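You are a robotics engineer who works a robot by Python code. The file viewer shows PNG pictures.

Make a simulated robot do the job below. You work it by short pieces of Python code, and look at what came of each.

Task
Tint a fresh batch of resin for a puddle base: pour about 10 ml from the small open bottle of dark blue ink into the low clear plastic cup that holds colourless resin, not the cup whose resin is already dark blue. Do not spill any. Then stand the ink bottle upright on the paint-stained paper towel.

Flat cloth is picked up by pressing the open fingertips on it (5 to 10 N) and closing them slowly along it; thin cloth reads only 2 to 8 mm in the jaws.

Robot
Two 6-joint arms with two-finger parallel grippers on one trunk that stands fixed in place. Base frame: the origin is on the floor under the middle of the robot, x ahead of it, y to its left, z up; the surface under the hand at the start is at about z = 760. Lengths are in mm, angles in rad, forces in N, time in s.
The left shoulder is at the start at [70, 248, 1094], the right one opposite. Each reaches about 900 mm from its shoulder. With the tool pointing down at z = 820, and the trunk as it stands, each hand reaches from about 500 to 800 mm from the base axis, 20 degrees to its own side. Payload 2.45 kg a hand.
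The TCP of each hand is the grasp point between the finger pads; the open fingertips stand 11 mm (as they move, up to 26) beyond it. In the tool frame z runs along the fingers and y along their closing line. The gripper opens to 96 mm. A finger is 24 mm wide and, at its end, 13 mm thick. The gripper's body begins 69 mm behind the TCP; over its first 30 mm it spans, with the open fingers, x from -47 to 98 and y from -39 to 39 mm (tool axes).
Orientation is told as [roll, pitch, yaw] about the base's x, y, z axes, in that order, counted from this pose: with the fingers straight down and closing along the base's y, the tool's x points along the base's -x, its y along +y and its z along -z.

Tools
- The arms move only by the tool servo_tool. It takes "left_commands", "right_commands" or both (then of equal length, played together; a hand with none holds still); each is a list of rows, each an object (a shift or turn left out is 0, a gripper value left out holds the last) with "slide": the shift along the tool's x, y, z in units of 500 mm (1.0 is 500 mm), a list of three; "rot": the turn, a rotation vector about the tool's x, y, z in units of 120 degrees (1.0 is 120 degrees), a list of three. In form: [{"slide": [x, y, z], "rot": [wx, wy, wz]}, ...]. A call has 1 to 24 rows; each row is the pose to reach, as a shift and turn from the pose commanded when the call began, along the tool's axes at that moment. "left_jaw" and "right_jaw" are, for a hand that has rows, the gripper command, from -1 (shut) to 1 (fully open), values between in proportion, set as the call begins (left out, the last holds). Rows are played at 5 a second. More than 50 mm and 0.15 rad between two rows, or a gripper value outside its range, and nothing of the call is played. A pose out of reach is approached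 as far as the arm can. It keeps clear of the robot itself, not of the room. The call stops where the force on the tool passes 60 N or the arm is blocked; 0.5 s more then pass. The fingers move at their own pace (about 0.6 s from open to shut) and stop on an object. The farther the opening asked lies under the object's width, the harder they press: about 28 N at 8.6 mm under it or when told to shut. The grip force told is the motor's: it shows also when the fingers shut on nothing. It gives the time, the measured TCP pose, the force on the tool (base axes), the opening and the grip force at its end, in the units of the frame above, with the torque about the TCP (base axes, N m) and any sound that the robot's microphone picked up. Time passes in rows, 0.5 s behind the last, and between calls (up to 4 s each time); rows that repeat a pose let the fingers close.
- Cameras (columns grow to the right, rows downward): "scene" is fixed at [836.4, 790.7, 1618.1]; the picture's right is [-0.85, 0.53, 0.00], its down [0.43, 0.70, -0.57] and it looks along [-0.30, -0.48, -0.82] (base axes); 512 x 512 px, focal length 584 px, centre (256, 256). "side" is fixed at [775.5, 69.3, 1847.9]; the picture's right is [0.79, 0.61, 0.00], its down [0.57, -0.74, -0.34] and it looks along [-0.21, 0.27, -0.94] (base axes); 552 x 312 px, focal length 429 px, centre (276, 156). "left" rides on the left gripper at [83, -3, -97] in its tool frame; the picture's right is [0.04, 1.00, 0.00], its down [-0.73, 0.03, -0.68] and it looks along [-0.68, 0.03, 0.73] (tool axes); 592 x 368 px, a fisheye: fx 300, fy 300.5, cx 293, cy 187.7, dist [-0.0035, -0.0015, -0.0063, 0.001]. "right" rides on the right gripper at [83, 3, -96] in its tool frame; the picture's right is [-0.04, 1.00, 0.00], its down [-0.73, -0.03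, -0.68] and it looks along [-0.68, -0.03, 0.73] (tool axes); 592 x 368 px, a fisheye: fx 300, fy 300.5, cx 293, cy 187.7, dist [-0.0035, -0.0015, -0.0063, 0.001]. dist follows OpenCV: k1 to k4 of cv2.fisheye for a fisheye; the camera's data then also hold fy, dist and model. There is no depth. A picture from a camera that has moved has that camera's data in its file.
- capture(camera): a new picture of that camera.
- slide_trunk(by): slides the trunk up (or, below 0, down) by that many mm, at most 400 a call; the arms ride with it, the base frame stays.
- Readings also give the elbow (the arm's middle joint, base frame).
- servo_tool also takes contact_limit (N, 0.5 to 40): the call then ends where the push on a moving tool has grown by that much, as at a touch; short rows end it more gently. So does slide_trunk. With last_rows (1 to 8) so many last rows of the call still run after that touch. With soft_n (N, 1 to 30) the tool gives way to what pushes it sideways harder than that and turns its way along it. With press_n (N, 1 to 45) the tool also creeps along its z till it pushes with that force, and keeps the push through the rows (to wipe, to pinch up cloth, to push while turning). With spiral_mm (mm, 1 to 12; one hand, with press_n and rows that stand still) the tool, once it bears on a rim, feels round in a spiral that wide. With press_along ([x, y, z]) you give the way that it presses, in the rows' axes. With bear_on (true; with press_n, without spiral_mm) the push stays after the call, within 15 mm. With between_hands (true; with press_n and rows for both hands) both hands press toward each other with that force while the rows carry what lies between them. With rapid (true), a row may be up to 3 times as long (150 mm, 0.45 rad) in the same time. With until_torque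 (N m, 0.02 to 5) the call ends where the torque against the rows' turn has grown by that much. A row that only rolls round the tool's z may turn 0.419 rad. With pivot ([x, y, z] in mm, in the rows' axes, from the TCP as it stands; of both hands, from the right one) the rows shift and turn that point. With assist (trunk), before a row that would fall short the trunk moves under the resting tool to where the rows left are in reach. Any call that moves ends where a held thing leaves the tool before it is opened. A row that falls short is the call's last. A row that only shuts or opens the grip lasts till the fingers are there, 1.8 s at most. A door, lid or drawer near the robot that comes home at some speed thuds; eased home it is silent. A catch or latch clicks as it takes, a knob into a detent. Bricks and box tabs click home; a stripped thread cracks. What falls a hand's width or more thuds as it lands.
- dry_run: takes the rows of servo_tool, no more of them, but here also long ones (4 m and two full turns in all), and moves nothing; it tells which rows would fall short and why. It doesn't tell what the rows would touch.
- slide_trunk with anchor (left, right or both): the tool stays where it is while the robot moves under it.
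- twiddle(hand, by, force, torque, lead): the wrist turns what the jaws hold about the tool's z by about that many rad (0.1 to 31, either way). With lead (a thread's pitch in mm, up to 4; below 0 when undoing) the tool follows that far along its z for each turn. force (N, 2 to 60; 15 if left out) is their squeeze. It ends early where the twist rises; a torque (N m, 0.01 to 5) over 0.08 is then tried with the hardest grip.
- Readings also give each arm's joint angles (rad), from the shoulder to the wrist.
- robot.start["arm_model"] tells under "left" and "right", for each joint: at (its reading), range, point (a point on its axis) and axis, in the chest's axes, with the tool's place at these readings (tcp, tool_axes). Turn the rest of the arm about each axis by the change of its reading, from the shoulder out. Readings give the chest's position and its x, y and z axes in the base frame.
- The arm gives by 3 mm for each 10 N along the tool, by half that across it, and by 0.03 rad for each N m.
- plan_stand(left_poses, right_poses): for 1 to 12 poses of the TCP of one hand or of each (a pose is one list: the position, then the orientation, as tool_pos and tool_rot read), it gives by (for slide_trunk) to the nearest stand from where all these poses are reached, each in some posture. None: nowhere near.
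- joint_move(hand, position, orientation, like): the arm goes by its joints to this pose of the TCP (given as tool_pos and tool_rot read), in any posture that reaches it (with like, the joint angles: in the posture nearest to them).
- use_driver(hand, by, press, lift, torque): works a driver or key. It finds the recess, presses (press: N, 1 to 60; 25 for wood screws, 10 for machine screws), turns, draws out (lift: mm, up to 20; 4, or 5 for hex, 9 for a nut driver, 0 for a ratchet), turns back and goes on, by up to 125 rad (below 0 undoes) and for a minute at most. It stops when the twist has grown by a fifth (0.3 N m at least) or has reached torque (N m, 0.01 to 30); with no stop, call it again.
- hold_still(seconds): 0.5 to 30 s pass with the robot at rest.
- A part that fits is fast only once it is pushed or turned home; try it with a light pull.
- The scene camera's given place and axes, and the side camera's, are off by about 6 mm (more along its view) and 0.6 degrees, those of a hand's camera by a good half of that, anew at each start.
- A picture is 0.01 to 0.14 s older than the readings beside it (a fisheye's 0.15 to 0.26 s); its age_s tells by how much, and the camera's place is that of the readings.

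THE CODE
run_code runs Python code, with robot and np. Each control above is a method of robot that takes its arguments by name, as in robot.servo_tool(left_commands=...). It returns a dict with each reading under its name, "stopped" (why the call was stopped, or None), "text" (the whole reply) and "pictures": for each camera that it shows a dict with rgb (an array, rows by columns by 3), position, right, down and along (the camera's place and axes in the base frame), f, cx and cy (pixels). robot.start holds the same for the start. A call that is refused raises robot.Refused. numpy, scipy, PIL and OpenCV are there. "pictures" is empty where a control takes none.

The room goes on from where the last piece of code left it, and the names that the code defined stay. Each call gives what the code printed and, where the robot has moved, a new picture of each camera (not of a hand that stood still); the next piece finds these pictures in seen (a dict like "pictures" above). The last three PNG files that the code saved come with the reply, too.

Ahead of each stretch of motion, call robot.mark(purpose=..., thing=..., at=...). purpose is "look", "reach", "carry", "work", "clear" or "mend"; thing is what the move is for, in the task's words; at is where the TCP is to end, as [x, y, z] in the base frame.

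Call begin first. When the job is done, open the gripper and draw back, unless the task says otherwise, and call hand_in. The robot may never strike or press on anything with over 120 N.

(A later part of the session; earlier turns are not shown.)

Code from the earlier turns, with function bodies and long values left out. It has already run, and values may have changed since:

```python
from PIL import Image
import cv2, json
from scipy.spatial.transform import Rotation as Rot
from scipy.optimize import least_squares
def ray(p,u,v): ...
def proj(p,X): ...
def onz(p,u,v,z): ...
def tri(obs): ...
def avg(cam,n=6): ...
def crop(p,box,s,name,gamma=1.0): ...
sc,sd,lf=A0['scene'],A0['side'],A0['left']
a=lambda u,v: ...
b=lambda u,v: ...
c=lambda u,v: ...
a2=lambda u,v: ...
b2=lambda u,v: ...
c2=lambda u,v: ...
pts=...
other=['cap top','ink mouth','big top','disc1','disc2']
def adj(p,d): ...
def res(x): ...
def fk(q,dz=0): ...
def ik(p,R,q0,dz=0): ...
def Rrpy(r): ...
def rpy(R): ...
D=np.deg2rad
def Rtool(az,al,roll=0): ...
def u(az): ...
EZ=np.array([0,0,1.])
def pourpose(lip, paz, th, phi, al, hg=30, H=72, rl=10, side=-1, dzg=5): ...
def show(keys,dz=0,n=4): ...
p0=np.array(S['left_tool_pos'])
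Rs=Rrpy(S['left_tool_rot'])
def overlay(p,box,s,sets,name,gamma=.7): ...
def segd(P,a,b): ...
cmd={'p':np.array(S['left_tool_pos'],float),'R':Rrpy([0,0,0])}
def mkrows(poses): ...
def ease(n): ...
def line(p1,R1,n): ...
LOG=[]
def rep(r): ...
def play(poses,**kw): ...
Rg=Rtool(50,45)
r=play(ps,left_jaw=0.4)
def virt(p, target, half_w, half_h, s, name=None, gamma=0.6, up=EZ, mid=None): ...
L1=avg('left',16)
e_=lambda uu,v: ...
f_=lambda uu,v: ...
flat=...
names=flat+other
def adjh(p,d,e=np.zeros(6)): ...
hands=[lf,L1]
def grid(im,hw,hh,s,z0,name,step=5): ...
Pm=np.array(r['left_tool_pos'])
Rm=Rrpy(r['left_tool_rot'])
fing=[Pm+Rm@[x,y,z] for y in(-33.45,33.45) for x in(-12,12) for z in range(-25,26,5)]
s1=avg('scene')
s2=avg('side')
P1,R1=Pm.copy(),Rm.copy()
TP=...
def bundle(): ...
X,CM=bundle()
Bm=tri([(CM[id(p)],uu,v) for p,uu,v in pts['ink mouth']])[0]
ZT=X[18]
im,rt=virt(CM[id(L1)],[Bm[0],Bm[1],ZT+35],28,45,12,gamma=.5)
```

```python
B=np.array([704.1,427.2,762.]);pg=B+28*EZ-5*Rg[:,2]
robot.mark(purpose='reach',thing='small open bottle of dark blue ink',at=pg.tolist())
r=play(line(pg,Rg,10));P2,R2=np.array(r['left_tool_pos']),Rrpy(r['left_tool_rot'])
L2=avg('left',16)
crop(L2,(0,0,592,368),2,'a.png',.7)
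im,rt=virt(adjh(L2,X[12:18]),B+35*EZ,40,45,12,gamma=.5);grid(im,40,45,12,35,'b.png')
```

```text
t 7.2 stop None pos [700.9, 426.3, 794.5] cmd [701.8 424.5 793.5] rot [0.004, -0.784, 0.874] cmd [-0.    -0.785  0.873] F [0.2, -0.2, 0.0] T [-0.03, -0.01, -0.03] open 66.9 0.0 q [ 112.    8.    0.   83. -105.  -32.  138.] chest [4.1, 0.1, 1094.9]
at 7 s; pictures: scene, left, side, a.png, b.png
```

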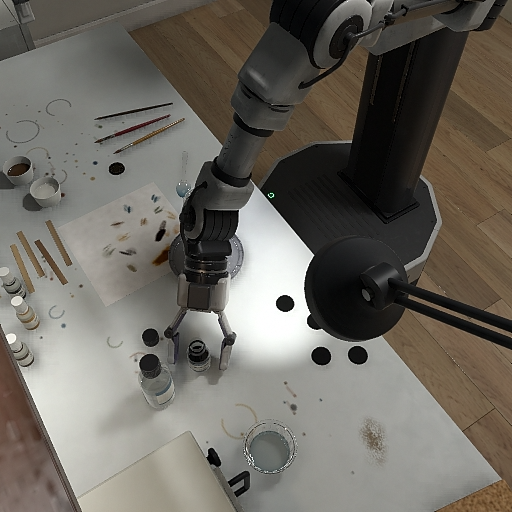

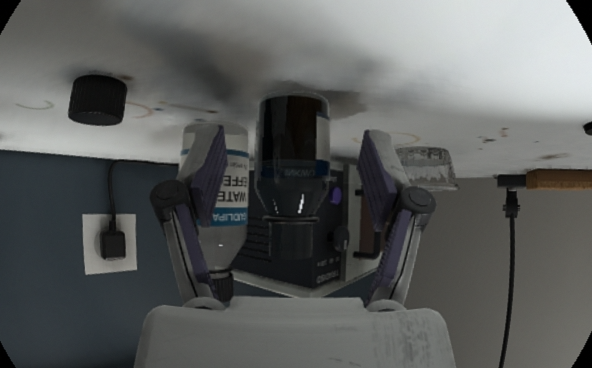

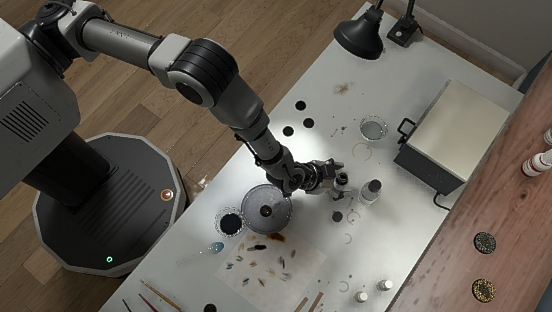

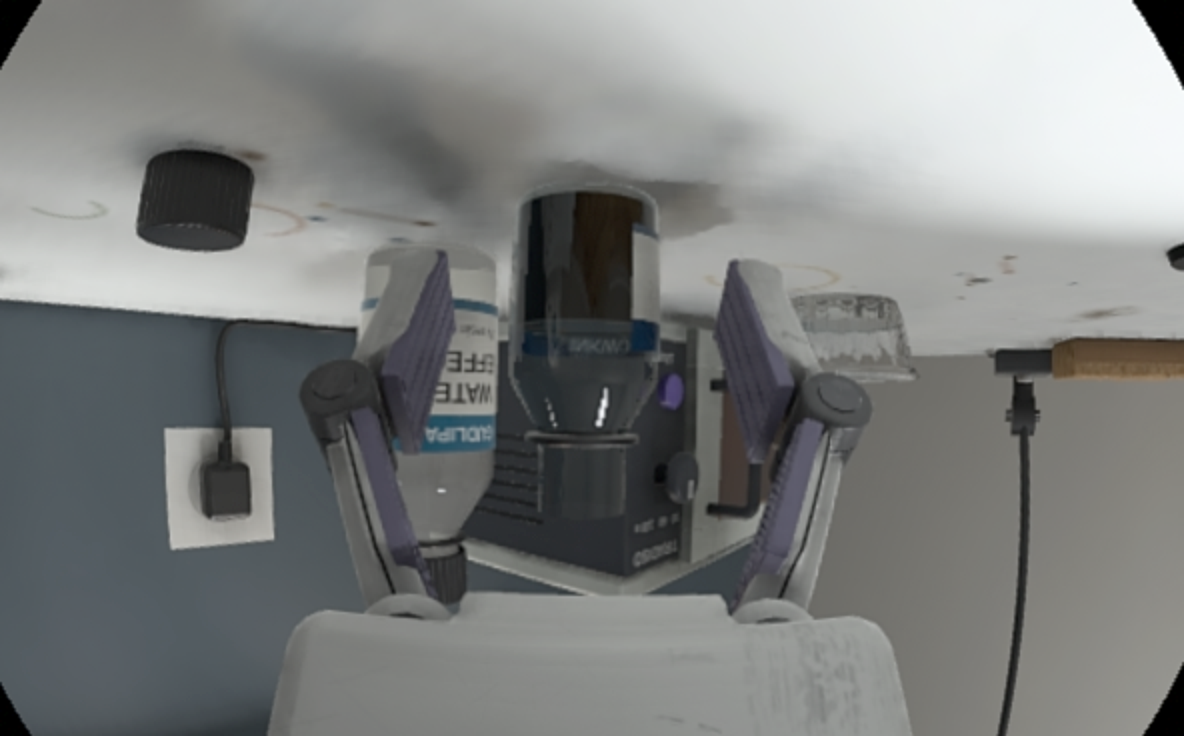

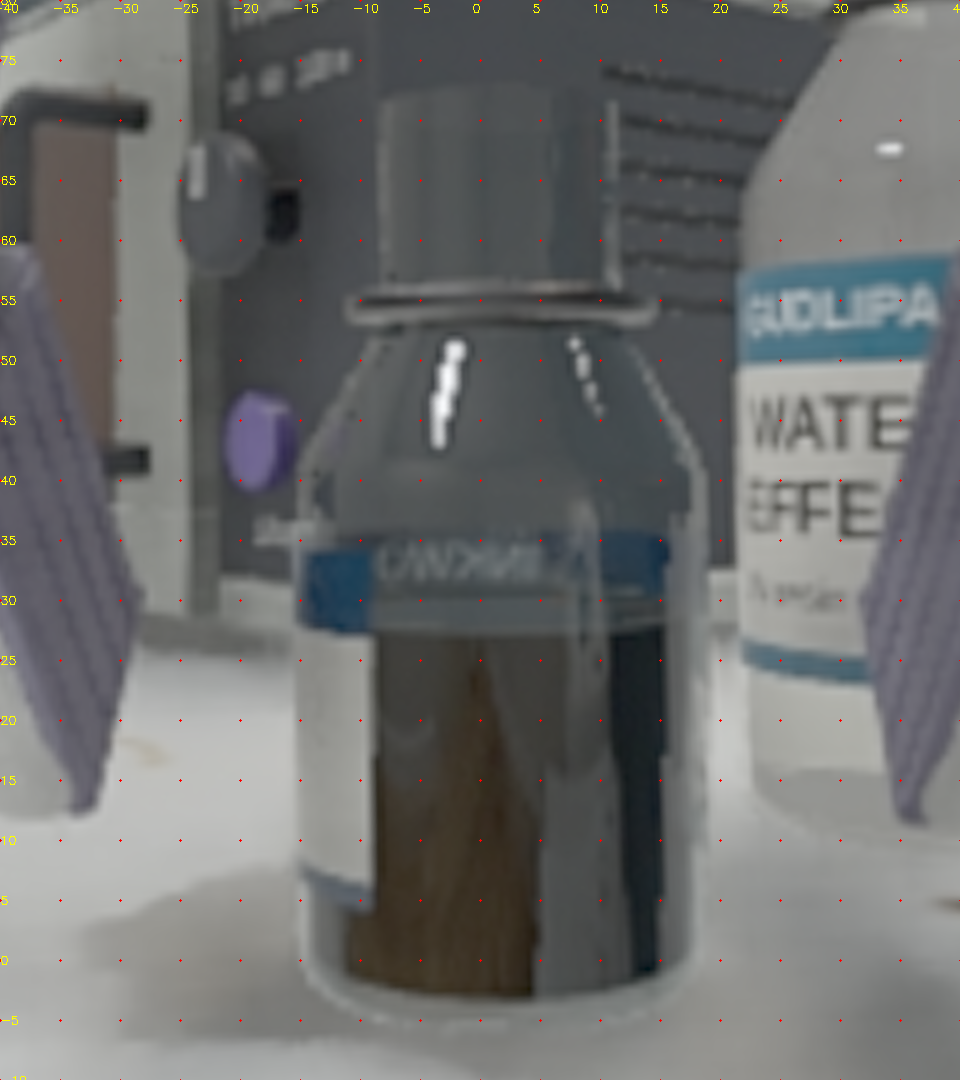

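```python
crop(L2,(330,110,560,205),5,'b.png',.8)
crop(L2,(0,60,250,140),5,'c.png',.8)
robot.mark(purpose='reach',thing='small open bottle of dark blue ink',at=pg.tolist())
r=play([(cmd['p'],cmd['R'])],left_jaw=-0.44);P3,R3=np.array(r['left_tool_pos']),Rrpy(r['left_tool_rot'])
L3=avg('left',16)
im,rt=virt(adjh(L3,X[12:18]),B+35*EZ,40,45,12,gamma=.5);grid(im,40,45,12,35,'a.png')
```

```text
t 8.4 stop None pos [700.8, 426.1, 794.6] cmd [701.8 424.5 793.5] rot [0.004, -0.783, 0.87] cmd [-0.    -0.785  0.873] F [0.0, 0.9, 0.1] T [0.04, -0.02, -0.01] open 33.3 16.3 q [ 112.    8.    0.   83. -105.  -32.  138.] chest [4.0, 0.1, 1094.9]
at 8 s; pictures: scene, left, side, b.png, c.png, a.png
```

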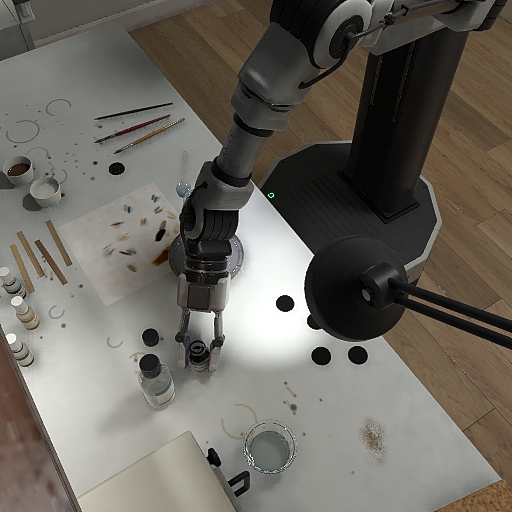

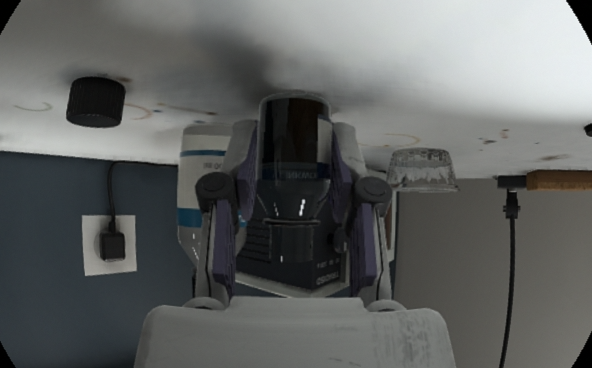

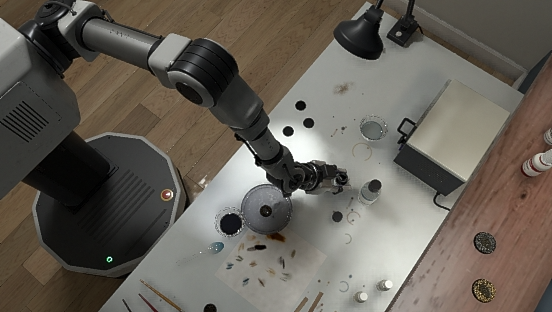

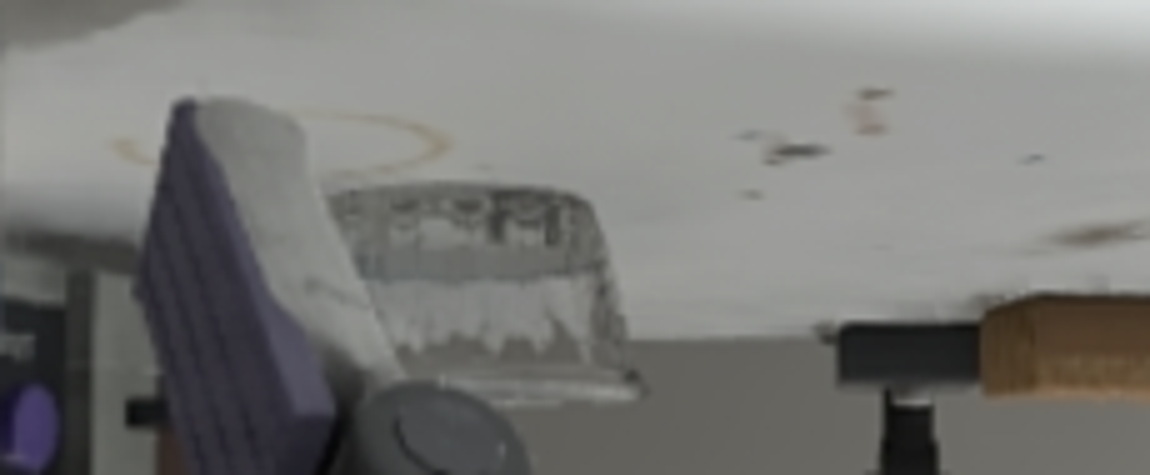

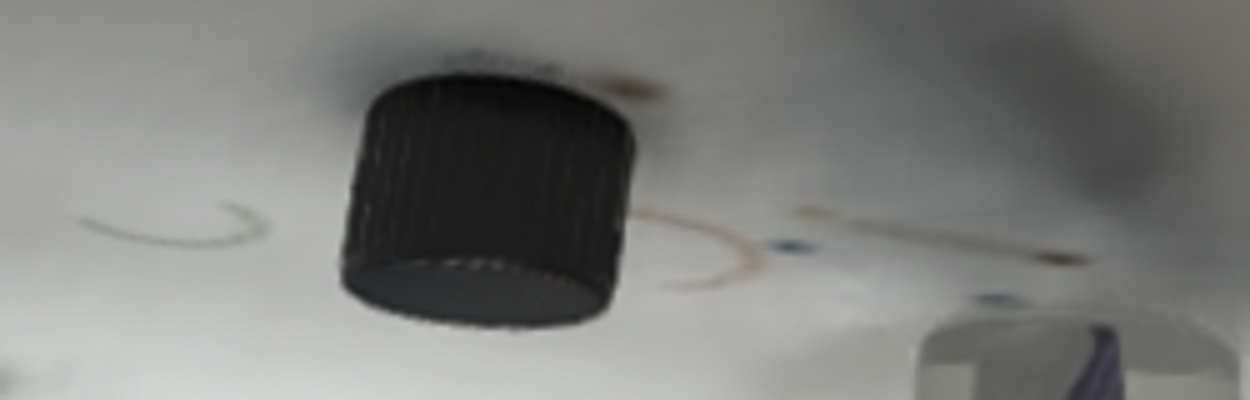

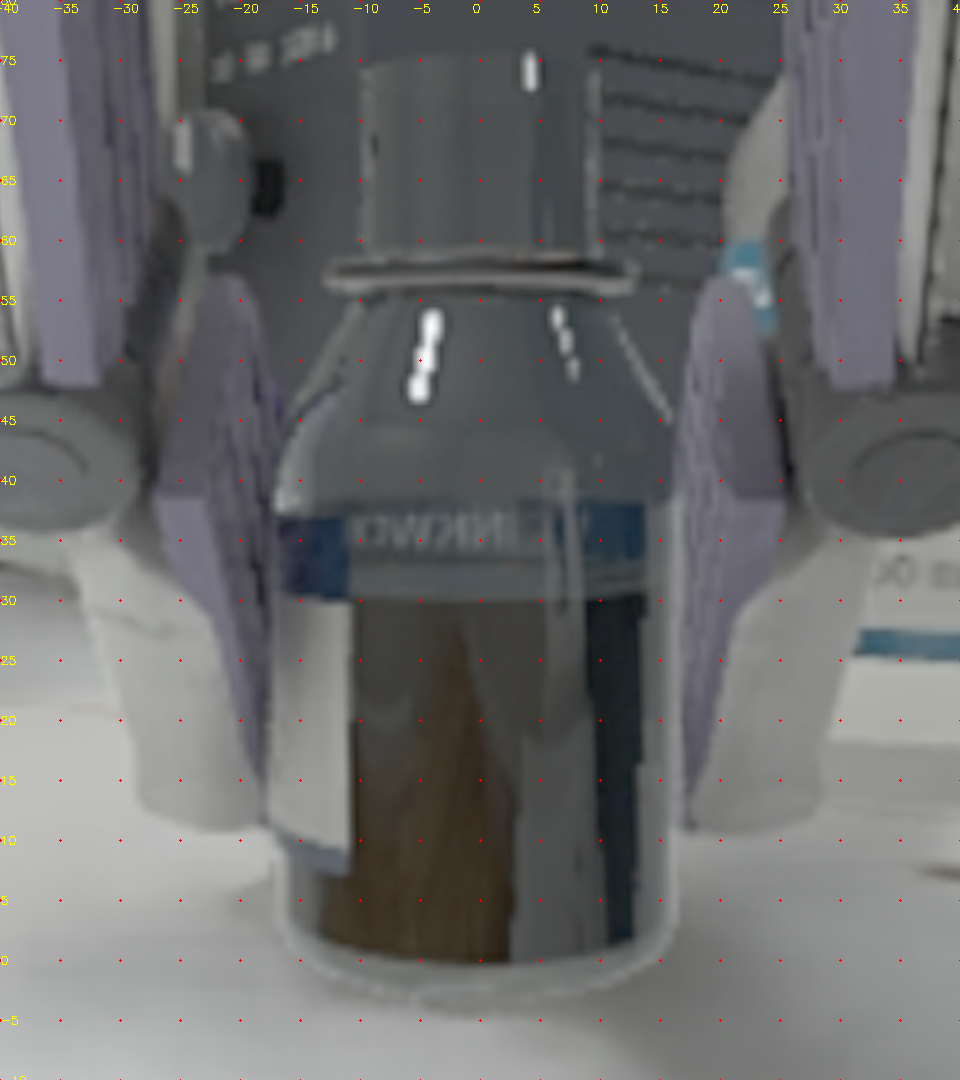

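```python
crop(L3,(370,115,560,205),6,'b.png',.8)
crop(L3,(0,60,250,140),5,'c.png',.8)
print(L1['age_s'],L2['age_s'],L3['age_s'],L2['position'],L3['position'])
```

```text
0.228 0.245 0.239 [621.5 325.1 803.4] [621.  326.9 805. ]
at 8 s; pictures: b.png, c.png
```

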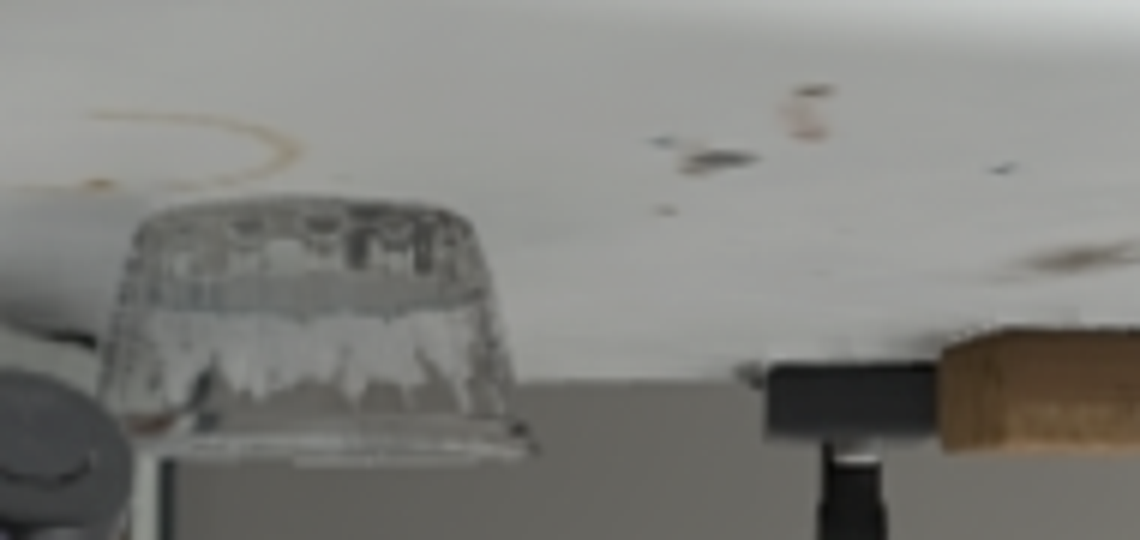

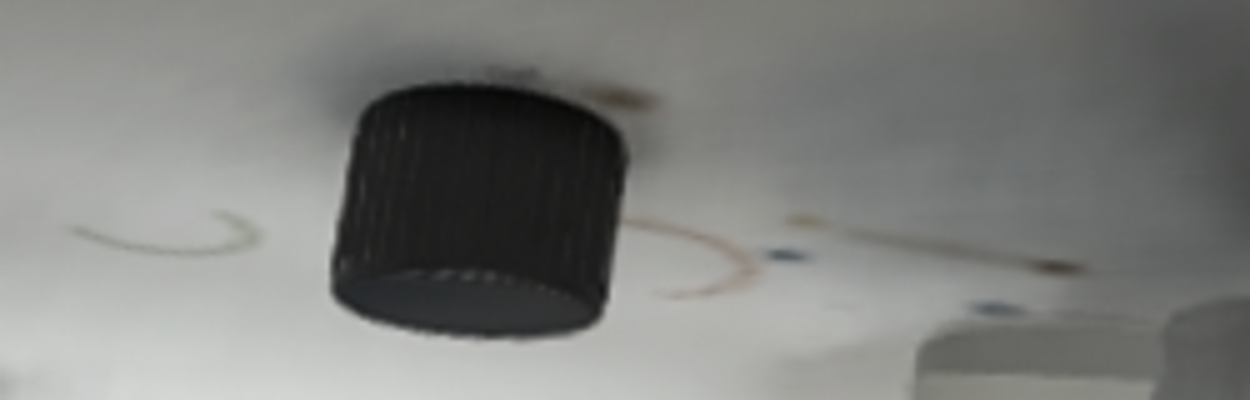

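```python
g_=lambda uu,v:(L3,370+uu/6,115+v/6)
h_=lambda uu,v:(L3,uu/5,60+v/5)
for k,o in {'greyspot':g_(722,158),'ringdot':g_(99,184),'dot3':g_(666,210),'red1':g_(809,134),'br1':g_(812,91),'blue3':g_(663,142),'dotcap':h_(620,97),'blue2':h_(786,255),'browndot':h_(1056,267)}.items(): pts[k].append(o)
hands=[lf,L1,L3]
import inspect
def bundle():
    nh=len(hands);o=19+6*nh;o2=o+3*len(names)
    def cam(x):
        m={id(sc):adj(sc,x[:6]),id(sd):adj(sd,x[6:12])}
        for i,h in enumerate(hands): m[id(h)]=adjh(h,x[12:18],x[19+6*i:25+6*i])
        return m
    def res(x):
        m=cam(x);zt=x[18];r=[(zt-760)/4]
        for i in range(3):
            s=1 if i<2 else .5
            r+=list(x[6*i:6*i+3]/(5*s))+list(x[6*i+3:6*i+6]/(0.007*s))
        for i in range(nh): r+=list(x[19+6*i:22+6*i]/.9)+list(x[22+6*i:25+6*i]/.003)
        for j,k in enumerate(names):
            X=x[o+3*j:o+3+3*j]
            if k in flat: r.append((X[2]-zt)/0.2)
            for p,uu,v in pts[k]: r+=list((proj(m[id(p)],X)[0]-[uu,v])/0.3)
        for j,(pr,sg,ob) in enumerate(TP.values()):
            X=x[o2+3*j:o2+3+3*j];r+=list((X-pr)/np.array(sg))
            for p,(pp,RR),s,uu,v in ob:
                cc=m[id(p)] if p.get('model')!='fisheye' else adjh(p,x[12:18])
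                r+=list((proj(cc,pp+RR@(X*s))[0]-[uu,v])/(2.5 if p.get('model')=='fisheye' else .8))
        return np.array(r)
    x0=np.r_[np.zeros(18),760,np.zeros(6*nh),np.concatenate([tri(pts[k])[0] for k in names]),np.concatenate([v[0] for v in TP.values()])]
    so=least_squares(res,x0,x_scale='jac',loss='soft_l1');print(so.cost,so.x[:18].reshape(3,6).round(4),so.x[18],so.x[19:o].reshape(-1,6).round(4),so.x[o2:].round(1))
    global W3;W3={k:so.x[o+3*j:o+3+3*j] for j,k in enumerate(names)}
    return so.x,cam(so.x)
X,CM=bundle()
for k in ['ink mouth','cup rim','cup liquid','big top','greyspot','bluedot']: print(k,*tri([(CM[id(p)],uu,v) for p,uu,v in pts[k]]))
Bm=W3['ink mouth'];ZT=X[18];Cm=tri([(CM[id(p)],uu,v) for p,uu,v in pts['cup rim']])[0]
im,rt=virt(CM[id(L3)],[Bm[0],Bm[1],ZT+35],25,43,13,gamma=.5);grid(im,25,43,13,35,'a.png');print(rt,CM[id(L3)]['position'])
im,rt=virt(CM[id(L3)],[Cm[0],Cm[1],ZT+15],45,28,12,gamma=1);grid(im,45,28,12,15,'b.png');print(rt)
im,rt=virt(CM[id(L1)],[Cm[0],Cm[1],ZT+15],45,28,12,gamma=1);grid(im,45,28,12,15,'c.png');print(rt)
```

```text
30.743024166336706 [[-1.0168  3.5398 -1.7755  0.0062  0.0002 -0.006 ]
 [-3.2234 -3.0767 -1.8527  0.0051  0.0019  0.0041]
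 [-2.2235  1.6115 -4.5991 -0.0071 -0.0005  0.0012]] 761.5149050874705 [[ 0.3787  1.0875  0.4975  0.0015 -0.0019  0.0025]
 [ 0.3675 -0.2866 -0.4491  0.0003  0.0002 -0.0019]
 [-0.6294 -0.6586  0.0402  0.0007  0.0002 -0.0005]] [ 11.5  46.6 -27.1  12.9  61.  -37.1  11.7  33.6 -24.7]
ink mouth [704.8 427.7 819.9] [0.4, 0.8, 0.6]
cup rim [688.1 603.2 793.9] [0.4, 1.1, 0.8]
cup liquid [688.3 603.  775.9] [0.9, 1.4, 0.9]
big top [780.1 439.9 876.7] [0.3, 0.5, 0.4]
greyspot [620.5 565.1 761.3] [0.2, 0.3, 0.2, 0.1, 0.2]
bluedot [861.2 250.5 761.4] [0.2, 0.3, 0.1, 0.3]
[ 0.77953786 -0.62635511  0.        ] [619.27822828 321.33614939 806.89518737]
[ 0.97146121 -0.2371985   0.        ]
[ 0.95424687 -0.29901991  0.        ]
at 8 s; pictures: a.png, b.png, c.png
```

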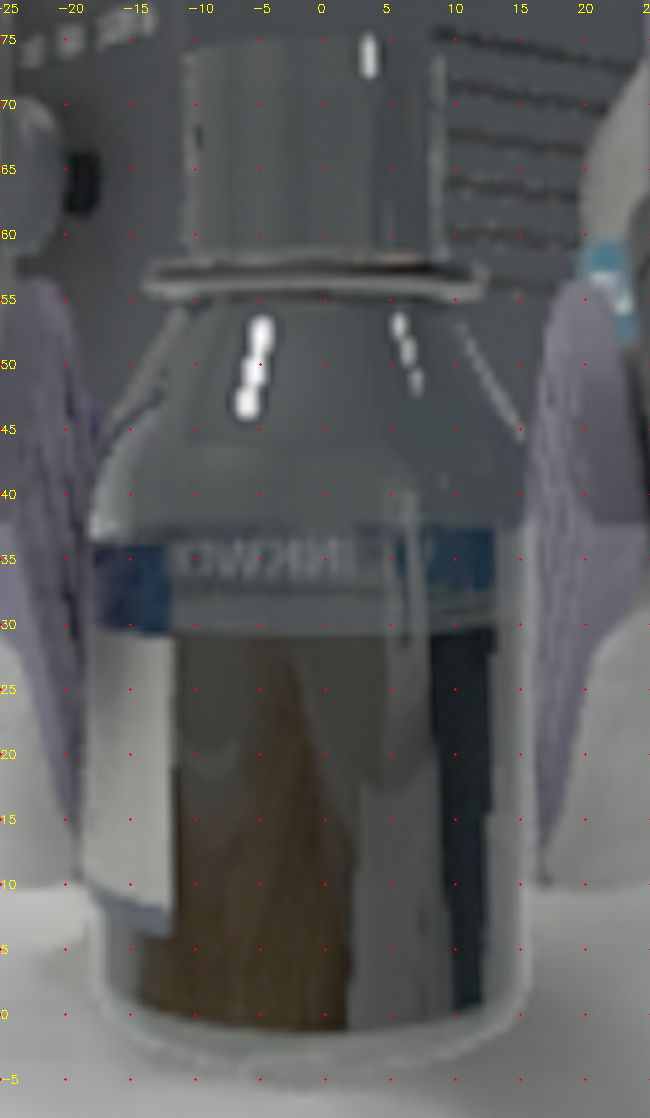

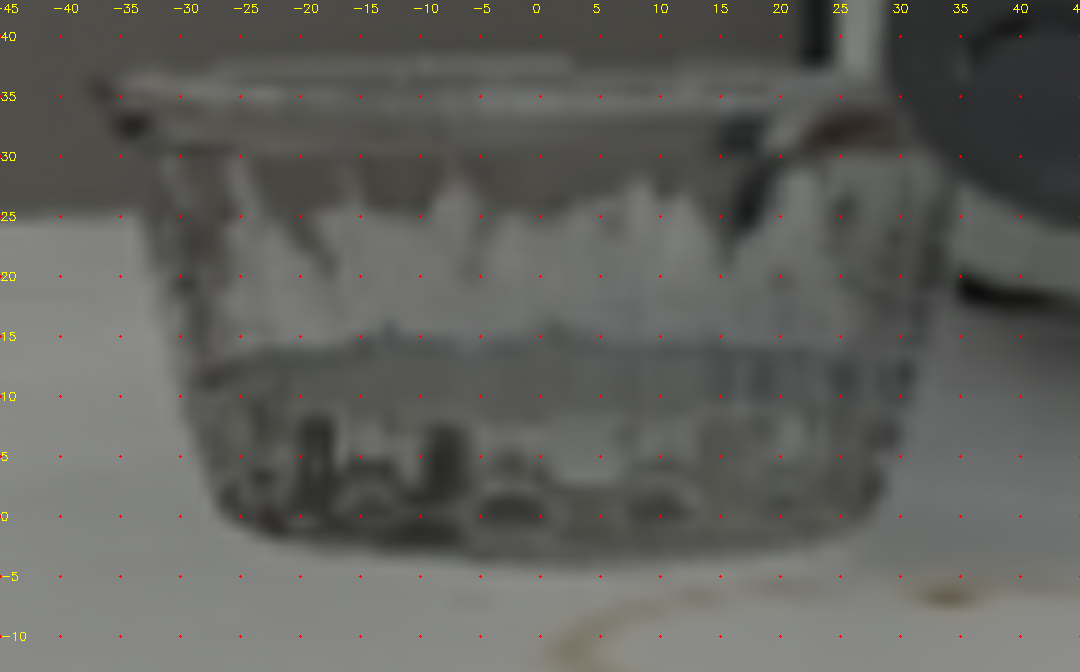

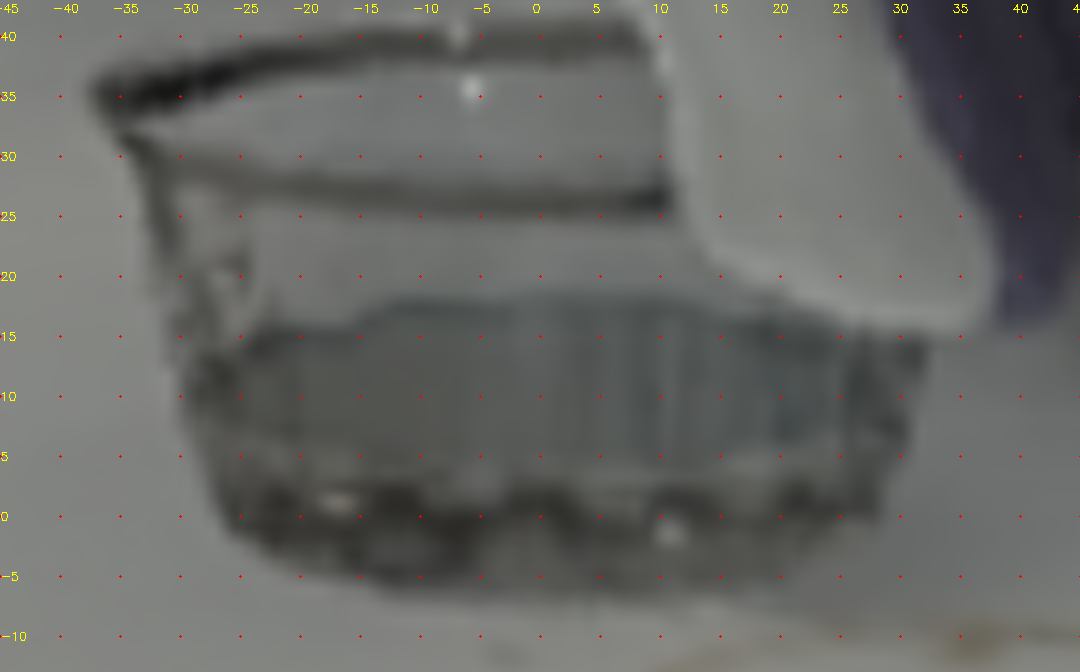

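```python
CUP=np.array([688.6,603.1,ZT+36])
def rin(z,rb=15.5,rn=8.6): return np.interp(z,[2,40,54,71],[rb,rb,rn,rn])
zz=np.arange(2.05,71,.1)
def vol(th,head=0,rb=15.5,rn=8.6):
    t=D(th);r=rin(zz,rb,rn);d=np.clip((-rn+((71-zz)*np.cos(t)+head)/np.sin(t))/r,-1,1)
    return float(np.sum(r*r*(np.pi/2+np.arcsin(d)+d*np.sqrt(1-d*d)))*.1/1000)
print([(t,round(vol(t),1),round(vol(t,1),1)) for t in range(66,92,2)])
GP=[]
for s in(-1,1):
    GP+=[[x,s*y,z] for x in(-12,12) for y in(17,30) for z in range(-20,25,4)]
    GP+=[[x,s*(30+8*np.cos(t)),-22+8*np.sin(t)] for x in(-13,0,13) for t in np.linspace(0,6.28,12)]
    GP+=[[x,s*(37-7*k),-22-47*k] for x in(-9,9) for k in np.linspace(0,1,10)]
GP+=[[x,y,z] for x in np.linspace(-28,28,8) for y in np.linspace(-39,39,9) for z in(-69,-80,-95,-125)]
GP+=[[-55,y,z] for y in(-20,0,20) for z in(-85,-135)]+[[90+i,-3+j,-107+k] for i in(-18,18) for j in(-15,15) for k in(-18,18)]
GP=np.array(GP,float)
Rg0=Rtool(0,45)
BT=np.array([Rg0.T@np.array([rr*np.cos(t),rr*np.sin(t),h-28])+[0,0,5] for h,rr in[(0,17),(10,17.1),(20,17.1),(30,17.1),(35,17.1),(40,17.1),(55,13),(71,10)] for t in np.linspace(0,6.28,24)])
def cyl(Pw,c,rad,top):
    dr=np.hypot(Pw[:,0]-c[0],Pw[:,1]-c[1])-rad;dz=Pw[:,2]-top
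    return np.where((dr>0)&(dz>0),np.hypot(dr,dz),np.maximum(dr,dz)).min()
def check(ps,q=None,every=2):
    q=np.array(LOG[-1]['left_joint angles']) if q is None else q
    for i,(p,R) in enumerate(ps):
        q,e=ik(p,R,q);_,_,J=fk(q);Pw=p+np.r_[GP,BT]@R.T
        if i%every==every-1: print(i,p.round(0),np.rad2deg(q[[0,1,3,4,5,6]]).round(0),'e%.3f lamp %.0f cup %.1f big %.0f minz %.0f tilt %.1f'%(e,segd(0,J[3],J[5]),cyl(Pw,CUP,39,CUP[2]),cyl(Pw,[780,440],25,877),Pw[:,2].min()-ZT,np.rad2deg(np.arccos(np.clip((R@Rg0.T)[2,2],-1,1)))))
    return q
def bpose(G,paz,th,phi=30):
    R=Rot.from_rotvec(np.cross(EZ,u(paz))*D(th)).as_matrix()@Rtool(paz+90-phi,45);return G-5*R[:,2],R
def lippose(lip,paz,th,phi=30): return pourpose(lip,paz,th,phi,45,hg=28,H=71,rl=9)
for phi in(30,40):
  for th in(70,80,88):
    check([lippose(CUP+22*EZ-4*u(-50),-50 if phi==30 else -55,th,phi)],every=1)
```

```text
[(66, 31.4, 32.5), (68, 30.0, 31.2), (70, 28.3, 29.7), (72, 26.2, 27.8), (74, 23.9, 25.6), (76, 21.5, 23.2), (78, 19.1, 20.8), (80, 16.7, 18.4), (82, 14.2, 15.9), (84, 11.9, 13.5), (86, 9.6, 11.1), (88, 7.4, 8.9), (90, 5.4, 6.8)]
0 [657. 635. 816.] [103.  23.  60. -88. -49.  30.] e0.000 lamp 145 cup -9.2 big 84 minz 15 tilt 70.0
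0 [657. 635. 823.] [100.  21.  56. -89. -56.  25.] e0.000 lamp 163 cup -4.3 big 77 minz 22 tilt 80.0
0 [658. 635. 829.] [ 97.  19.  52. -90. -62.  20.] e0.000 lamp 179 cup -0.0 big 70 minz 28 tilt 88.0
0 [660. 638. 817.] [106.  26.  61. -82. -43.  12.] e0.000 lamp 125 cup -6.7 big 94 minz 15 tilt 70.0
0 [660. 638. 824.] [103.  23.  57. -85. -50.  10.] e0.000 lamp 144 cup -2.4 big 84 minz 22 tilt 80.0
0 [661. 637. 829.] [100.  21.  54. -86. -56.   8.] e0.000 lamp 160 cup 1.9 big 74 minz 28 tilt 88.0
at 8 s; pictures: none, as the robot has not moved
```

```python
def minh(paz,th,phi,off,cl=7):
    for h in np.arange(5,90,.5):
        p,R=lippose(CUP+h*EZ-off*u(paz),paz,th,phi)
        if cyl(p+np.r_[GP,BT]@R.T,CUP,39,CUP[2])>=cl: return h
for phi in(30,40,50,60):
    for off in(4,8,12): print(phi,off,[minh(-55,th,phi,off) for th in(40,55,65,75,80,86)])
for phi,paz in((45,-55),(45,-50),(50,-55)):
  for th in(55,70,80,88):
    check([lippose(CUP+minh(paz,th,phi,9)*EZ-9*u(paz),paz,th,phi)],every=1)
```

```text
30 4 [np.float64(69.5), np.float64(57.5), np.float64(53.0), np.float64(45.0), np.float64(39.5), np.float64(33.0)]
30 8 [np.float64(69.5), np.float64(57.5), np.float64(53.0), np.float64(41.5), np.float64(36.5), np.float64(30.5)]
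30 12 [np.float64(69.5), np.float64(57.5), np.float64(51.0), np.float64(38.0), np.float64(33.0), np.float64(28.0)]
40 4 [np.float64(68.0), np.float64(57.5), np.float64(53.0), np.float64(45.5), np.float64(38.5), np.float64(31.5)]
40 8 [np.float64(68.0), np.float64(57.5), np.float64(53.0), np.float64(41.0), np.float64(34.5), np.float64(28.0)]
40 12 [np.float64(66.5), np.float64(57.5), np.float64(51.0), np.float64(35.5), np.float64(29.5), np.float64(24.0)]
50 4 [np.float64(66.0), np.float64(57.0), np.float64(52.0), np.float64(43.5), np.float64(35.5), np.float64(28.0)]
50 8 [np.float64(64.0), np.float64(57.0), np.float64(52.0), np.float64(37.0), np.float64(29.5), np.float64(23.5)]
50 12 [np.float64(61.5), np.float64(57.0), np.float64(49.0), np.float64(30.0), np.float64(23.5), np.float64(18.0)]
60 4 [np.float64(65.0), np.float64(55.0), np.float64(50.0), np.float64(37.5), np.float64(29.0), np.float64(22.0)]
60 8 [np.float64(60.0), np.float64(55.0), np.float64(48.5), np.float64(29.0), np.float64(22.5), np.float64(17.5)]
60 12 [np.float64(60.0), np.float64(55.0), np.float64(39.0), np.float64(23.0), np.float64(20.5), np.float64(16.5)]
0 [659. 641. 842.] [114.  32.  64. -68. -33.  -3.] e0.000 lamp 71 cup 7.3 big 131 minz 43 tilt 55.0
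0 [658. 643. 841.] [109.  27.  60. -76. -44.   0.] e0.000 lamp 101 cup 7.2 big 105 minz 40 tilt 70.0
0 [658. 643. 833.] [104.  24.  56. -79. -50.   0.] e0.000 lamp 130 cup 7.1 big 90 minz 31 tilt 80.0
0 [659. 642. 830.] [100.  22.  52. -81. -56.  -1.] e0.000 lamp 152 cup 7.0 big 79 minz 29 tilt 88.0
0 [656. 638. 842.] [113.  31.  63. -66. -36.   1.] e0.000 lamp 74 cup 7.3 big 128 minz 43 tilt 55.0
0 [655. 640. 841.] [108.  26.  58. -71. -47.   1.] e0.000 lamp 105 cup 7.2 big 100 minz 40 tilt 70.0
0 [655. 640. 833.] [102.  23.  52. -74. -54.  -1.] e0.000 lamp 134 cup 7.1 big 83 minz 31 tilt 80.0
0 [655. 639. 830.] [ 98.  21.  47. -75. -60.  -3.] e0.000 lamp 158 cup 7.0 big 75 minz 29 tilt 88.0
0 [659. 641. 841.] [113.  32.  61. -58. -34. -16.] e0.000 lamp 64 cup 7.3 big 133 minz 43 tilt 55.0
0 [658. 643. 839.] [108.  27.  57. -68. -44. -10.] e0.000 lamp 96 cup 7.0 big 107 minz 38 tilt 70.0
0 [658. 643. 831.] [103.  24.  53. -72. -51. -10.] e0.000 lamp 125 cup 7.1 big 90 minz 30 tilt 80.0
0 [659. 642. 828.] [ 99.  22.  48. -75. -57. -10.] e0.000 lamp 149 cup 7.1 big 79 minz 27 tilt 88.0
at 8 s; pictures: none, as the robot has not moved
```

```python
from math import comb
PHI=40;PAZ=-48;OFF=9
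def bez(Pts,s): n=len(Pts)-1;return sum(comb(n,i)*s**i*(1-s)**(n-i)*np.array(p,float) for i,p in enumerate(Pts))
def ss(x): x=np.clip(x,0,1);return x*x*(3-2*x)
G0=cmd['p']+5*cmd['R'][:,2]
pe,Re=lippose(CUP+58*EZ-OFF*u(-32),-32,58,PHI);G1=pe+5*Re[:,2]
def carry(s):
    G=bez([G0,G0+[0,0,75],G1+[0,-110,12],G1],s)
    return bpose(G,bez([0,0,45,0,-32],s),58*np.clip((s-.25)/.75,0,1)**1.4,PHI)
ps=[carry(s) for s in ease(24)]
check(ps,every=1)
st=[(cmd['p'],cmd['R'])]+ps
print(max(np.linalg.norm(a_[0]-b_[0]) for a_,b_ in zip(st,st[1:])),max(Rot.from_matrix(a_[1].T@b_[1]).magnitude() for a_,b_ in zip(st,st[1:])))
print(robot.dry_run(left_commands=mkrows(ps))['text'])
```

```text
0 [702. 424. 795.] [ 110.    8.   81. -103.  -32.  136.] e0.000 lamp 245 cup 101.0 big 17 minz 2 tilt 0.0
1 [702. 425. 798.] [ 111.    8.   81. -103.  -32.  136.] e0.000 lamp 244 cup 100.9 big 17 minz 5 tilt 0.0
2 [702. 425. 803.] [ 112.    8.   81. -102.  -32.  135.] e0.000 lamp 243 cup 100.5 big 17 minz 10 tilt 0.0
3 [701. 426. 809.] [ 112.    8.   82. -100.  -32.  134.] e0.000 lamp 243 cup 99.7 big 17 minz 16 tilt 0.0
4 [700. 428. 816.] [113.   8.  82. -98. -33. 133.] e0.000 lamp 242 cup 98.4 big 17 minz 23 tilt 0.0
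5 [698. 431. 823.] [114.   8.  81. -95. -34. 131.] e0.000 lamp 241 cup 96.6 big 18 minz 30 tilt 0.0
6 [696. 435. 829.] [114.   8.  81. -92. -35. 130.] e0.000 lamp 239 cup 94.2 big 20 minz 36 tilt 0.0
7 [693. 441. 836.] [115.   8.  80. -88. -37. 128.] e0.000 lamp 236 cup 90.9 big 24 minz 43 tilt 0.1
8 [689. 450. 841.] [115.   9.  79. -82. -39. 122.] e0.000 lamp 229 cup 86.7 big 31 minz 48 tilt 1.9
9 [684. 459. 846.] [115.  10.  77. -76. -40. 115.] e0.000 lamp 219 cup 81.6 big 37 minz 51 tilt 4.8
10 [679. 471. 849.] [115.  11.  75. -70. -42. 107.] e0.000 lamp 207 cup 75.7 big 41 minz 54 tilt 8.3
11 [674. 484. 852.] [115.  13.  72. -65. -44.  98.] e0.000 lamp 192 cup 66.6 big 48 minz 55 tilt 12.5
12 [669. 499. 853.] [115.  15.  70. -60. -46.  88.] e0.000 lamp 175 cup 55.8 big 58 minz 56 tilt 17.0
13 [664. 514. 854.] [115.  17.  68. -57. -48.  78.] e0.000 lamp 158 cup 44.8 big 65 minz 56 tilt 21.9
14 [660. 530. 853.] [114.  19.  66. -55. -49.  68.] e0.000 lamp 143 cup 34.9 big 71 minz 55 tilt 26.9
15 [656. 546. 852.] [113.  20.  63. -54. -50.  58.] e0.000 lamp 129 cup 26.7 big 78 minz 54 tilt 32.0
16 [652. 562. 851.] [112.  21.  61. -54. -51.  48.] e0.000 lamp 119 cup 21.4 big 85 minz 52 tilt 37.0
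17 [650. 577. 850.] [112.  22.  60. -54. -52.  40.] e0.000 lamp 111 cup 18.5 big 91 minz 50 tilt 41.8
18 [648. 591. 848.] [111.  23.  58. -55. -52.  32.] e0.000 lamp 106 cup 16.6 big 97 minz 49 tilt 46.2
19 [647. 603. 847.] [110.  24.  57. -57. -52.  26.] e0.000 lamp 104 cup 13.9 big 101 minz 47 tilt 50.1
20 [646. 613. 846.] [109.  24.  57. -59. -52.  22.] e0.000 lamp 102 cup 11.7 big 104 minz 46 tilt 53.4
21 [646. 620. 845.] [109.  25.  56. -61. -52.  19.] e0.000 lamp 102 cup 10.1 big 105 minz 46 tilt 55.9
22 [646. 625. 844.] [108.  25.  56. -62. -52.  17.] e0.000 lamp 102 cup 9.1 big 105 minz 45 tilt 57.5
23 [646. 626. 844.] [108.  25.  56. -62. -52.  17.] e0.000 lamp 102 cup 8.8 big 105 minz 45 tilt 58.0
16.637459084118756 0.1346195946551984
every row is in reach
at 8 s; pictures: scene, side
```

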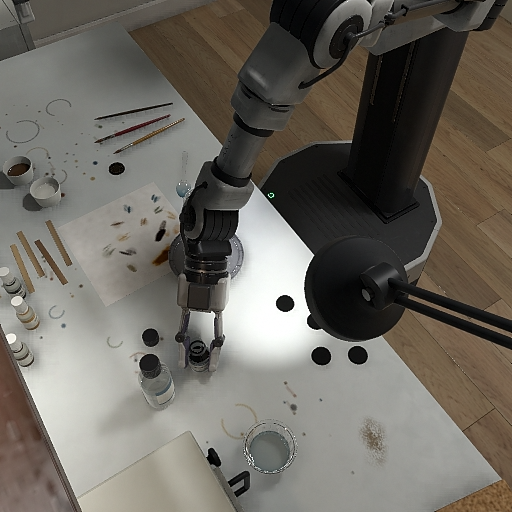

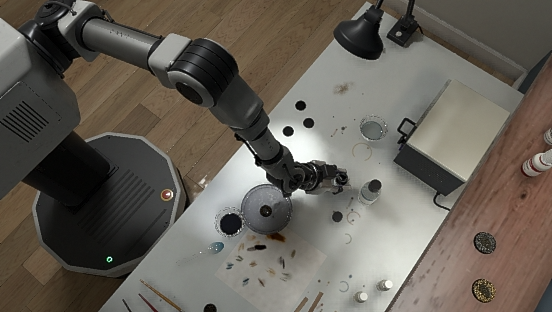

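```python
stub=onz(CM[id(sc)],125,72,1216);print('wrist stub',stub)
pe,Re=lippose(CUP+59*EZ-OFF*u(-27),-27,58,PHI);G1=pe+5*Re[:,2]
def carry(s):
    G=bez([G0,G0+[0,0,75],G1+[0,-110,12],G1],s)
    return bpose(G,bez([0,0,42,2,-27],s),58*np.clip((s-.25)/.75,0,1)**1.4,PHI)
ps=[carry(s) for s in ease(24)]
check(ps,every=3)
assert stub[1]-248<80
robot.mark(purpose='carry',thing='ink bottle to the cup of colourless resin',at=pe.tolist())
r=play(ps)
L4=avg('left',16);S4=avg('scene',10)
crop(L4,(0,0,592,368),2,'a.png',.7)
crop(S4,(200,350,360,500),6,'b.png',.8)
```

```text
wrist stub [ 679.64281464  290.90664738 1216.        ]
2 [702. 425. 803.] [ 112.    8.   81. -102.  -32.  135.] e0.000 lamp 243 cup 100.5 big 17 minz 10 tilt 0.0
5 [698. 431. 823.] [114.   8.  82. -95. -34. 131.] e0.000 lamp 241 cup 96.8 big 18 minz 30 tilt 0.0
8 [688. 449. 842.] [115.   9.  79. -83. -38. 123.] e0.000 lamp 229 cup 87.5 big 31 minz 48 tilt 1.9
11 [673. 482. 852.] [116.  13.  73. -65. -44.  98.] e0.000 lamp 193 cup 68.7 big 49 minz 56 tilt 12.5
14 [658. 527. 854.] [114.  18.  66. -55. -50.  69.] e0.000 lamp 145 cup 38.2 big 71 minz 56 tilt 26.9
17 [648. 573. 851.] [111.  22.  59. -53. -54.  41.] e0.000 lamp 114 cup 20.7 big 90 minz 51 tilt 41.8
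20 [645. 609. 847.] [108.  24.  54. -56. -56.  23.] e0.000 lamp 106 cup 12.7 big 100 minz 47 tilt 53.4
23 [644. 623. 845.] [107.  24.  52. -59. -56.  18.] e0.000 lamp 106 cup 9.8 big 103 minz 46 tilt 58.0
t 14.1 stop None pos [642.3, 622.6, 846.1] cmd [644.2 622.7 845.2] rot [0.71, 0.014, 0.104] cmd [0.707 0.011 0.101] F [0.5, 0.3, -2.1] T [0.0, 0.0, 0.0] open 33.3 17.4 q [109.  25.   0.  56. -61. -56.  20.] chest [5.1, 2.0, 1093.9]
at 14 s; pictures: scene, left, side, a.png, b.png
```

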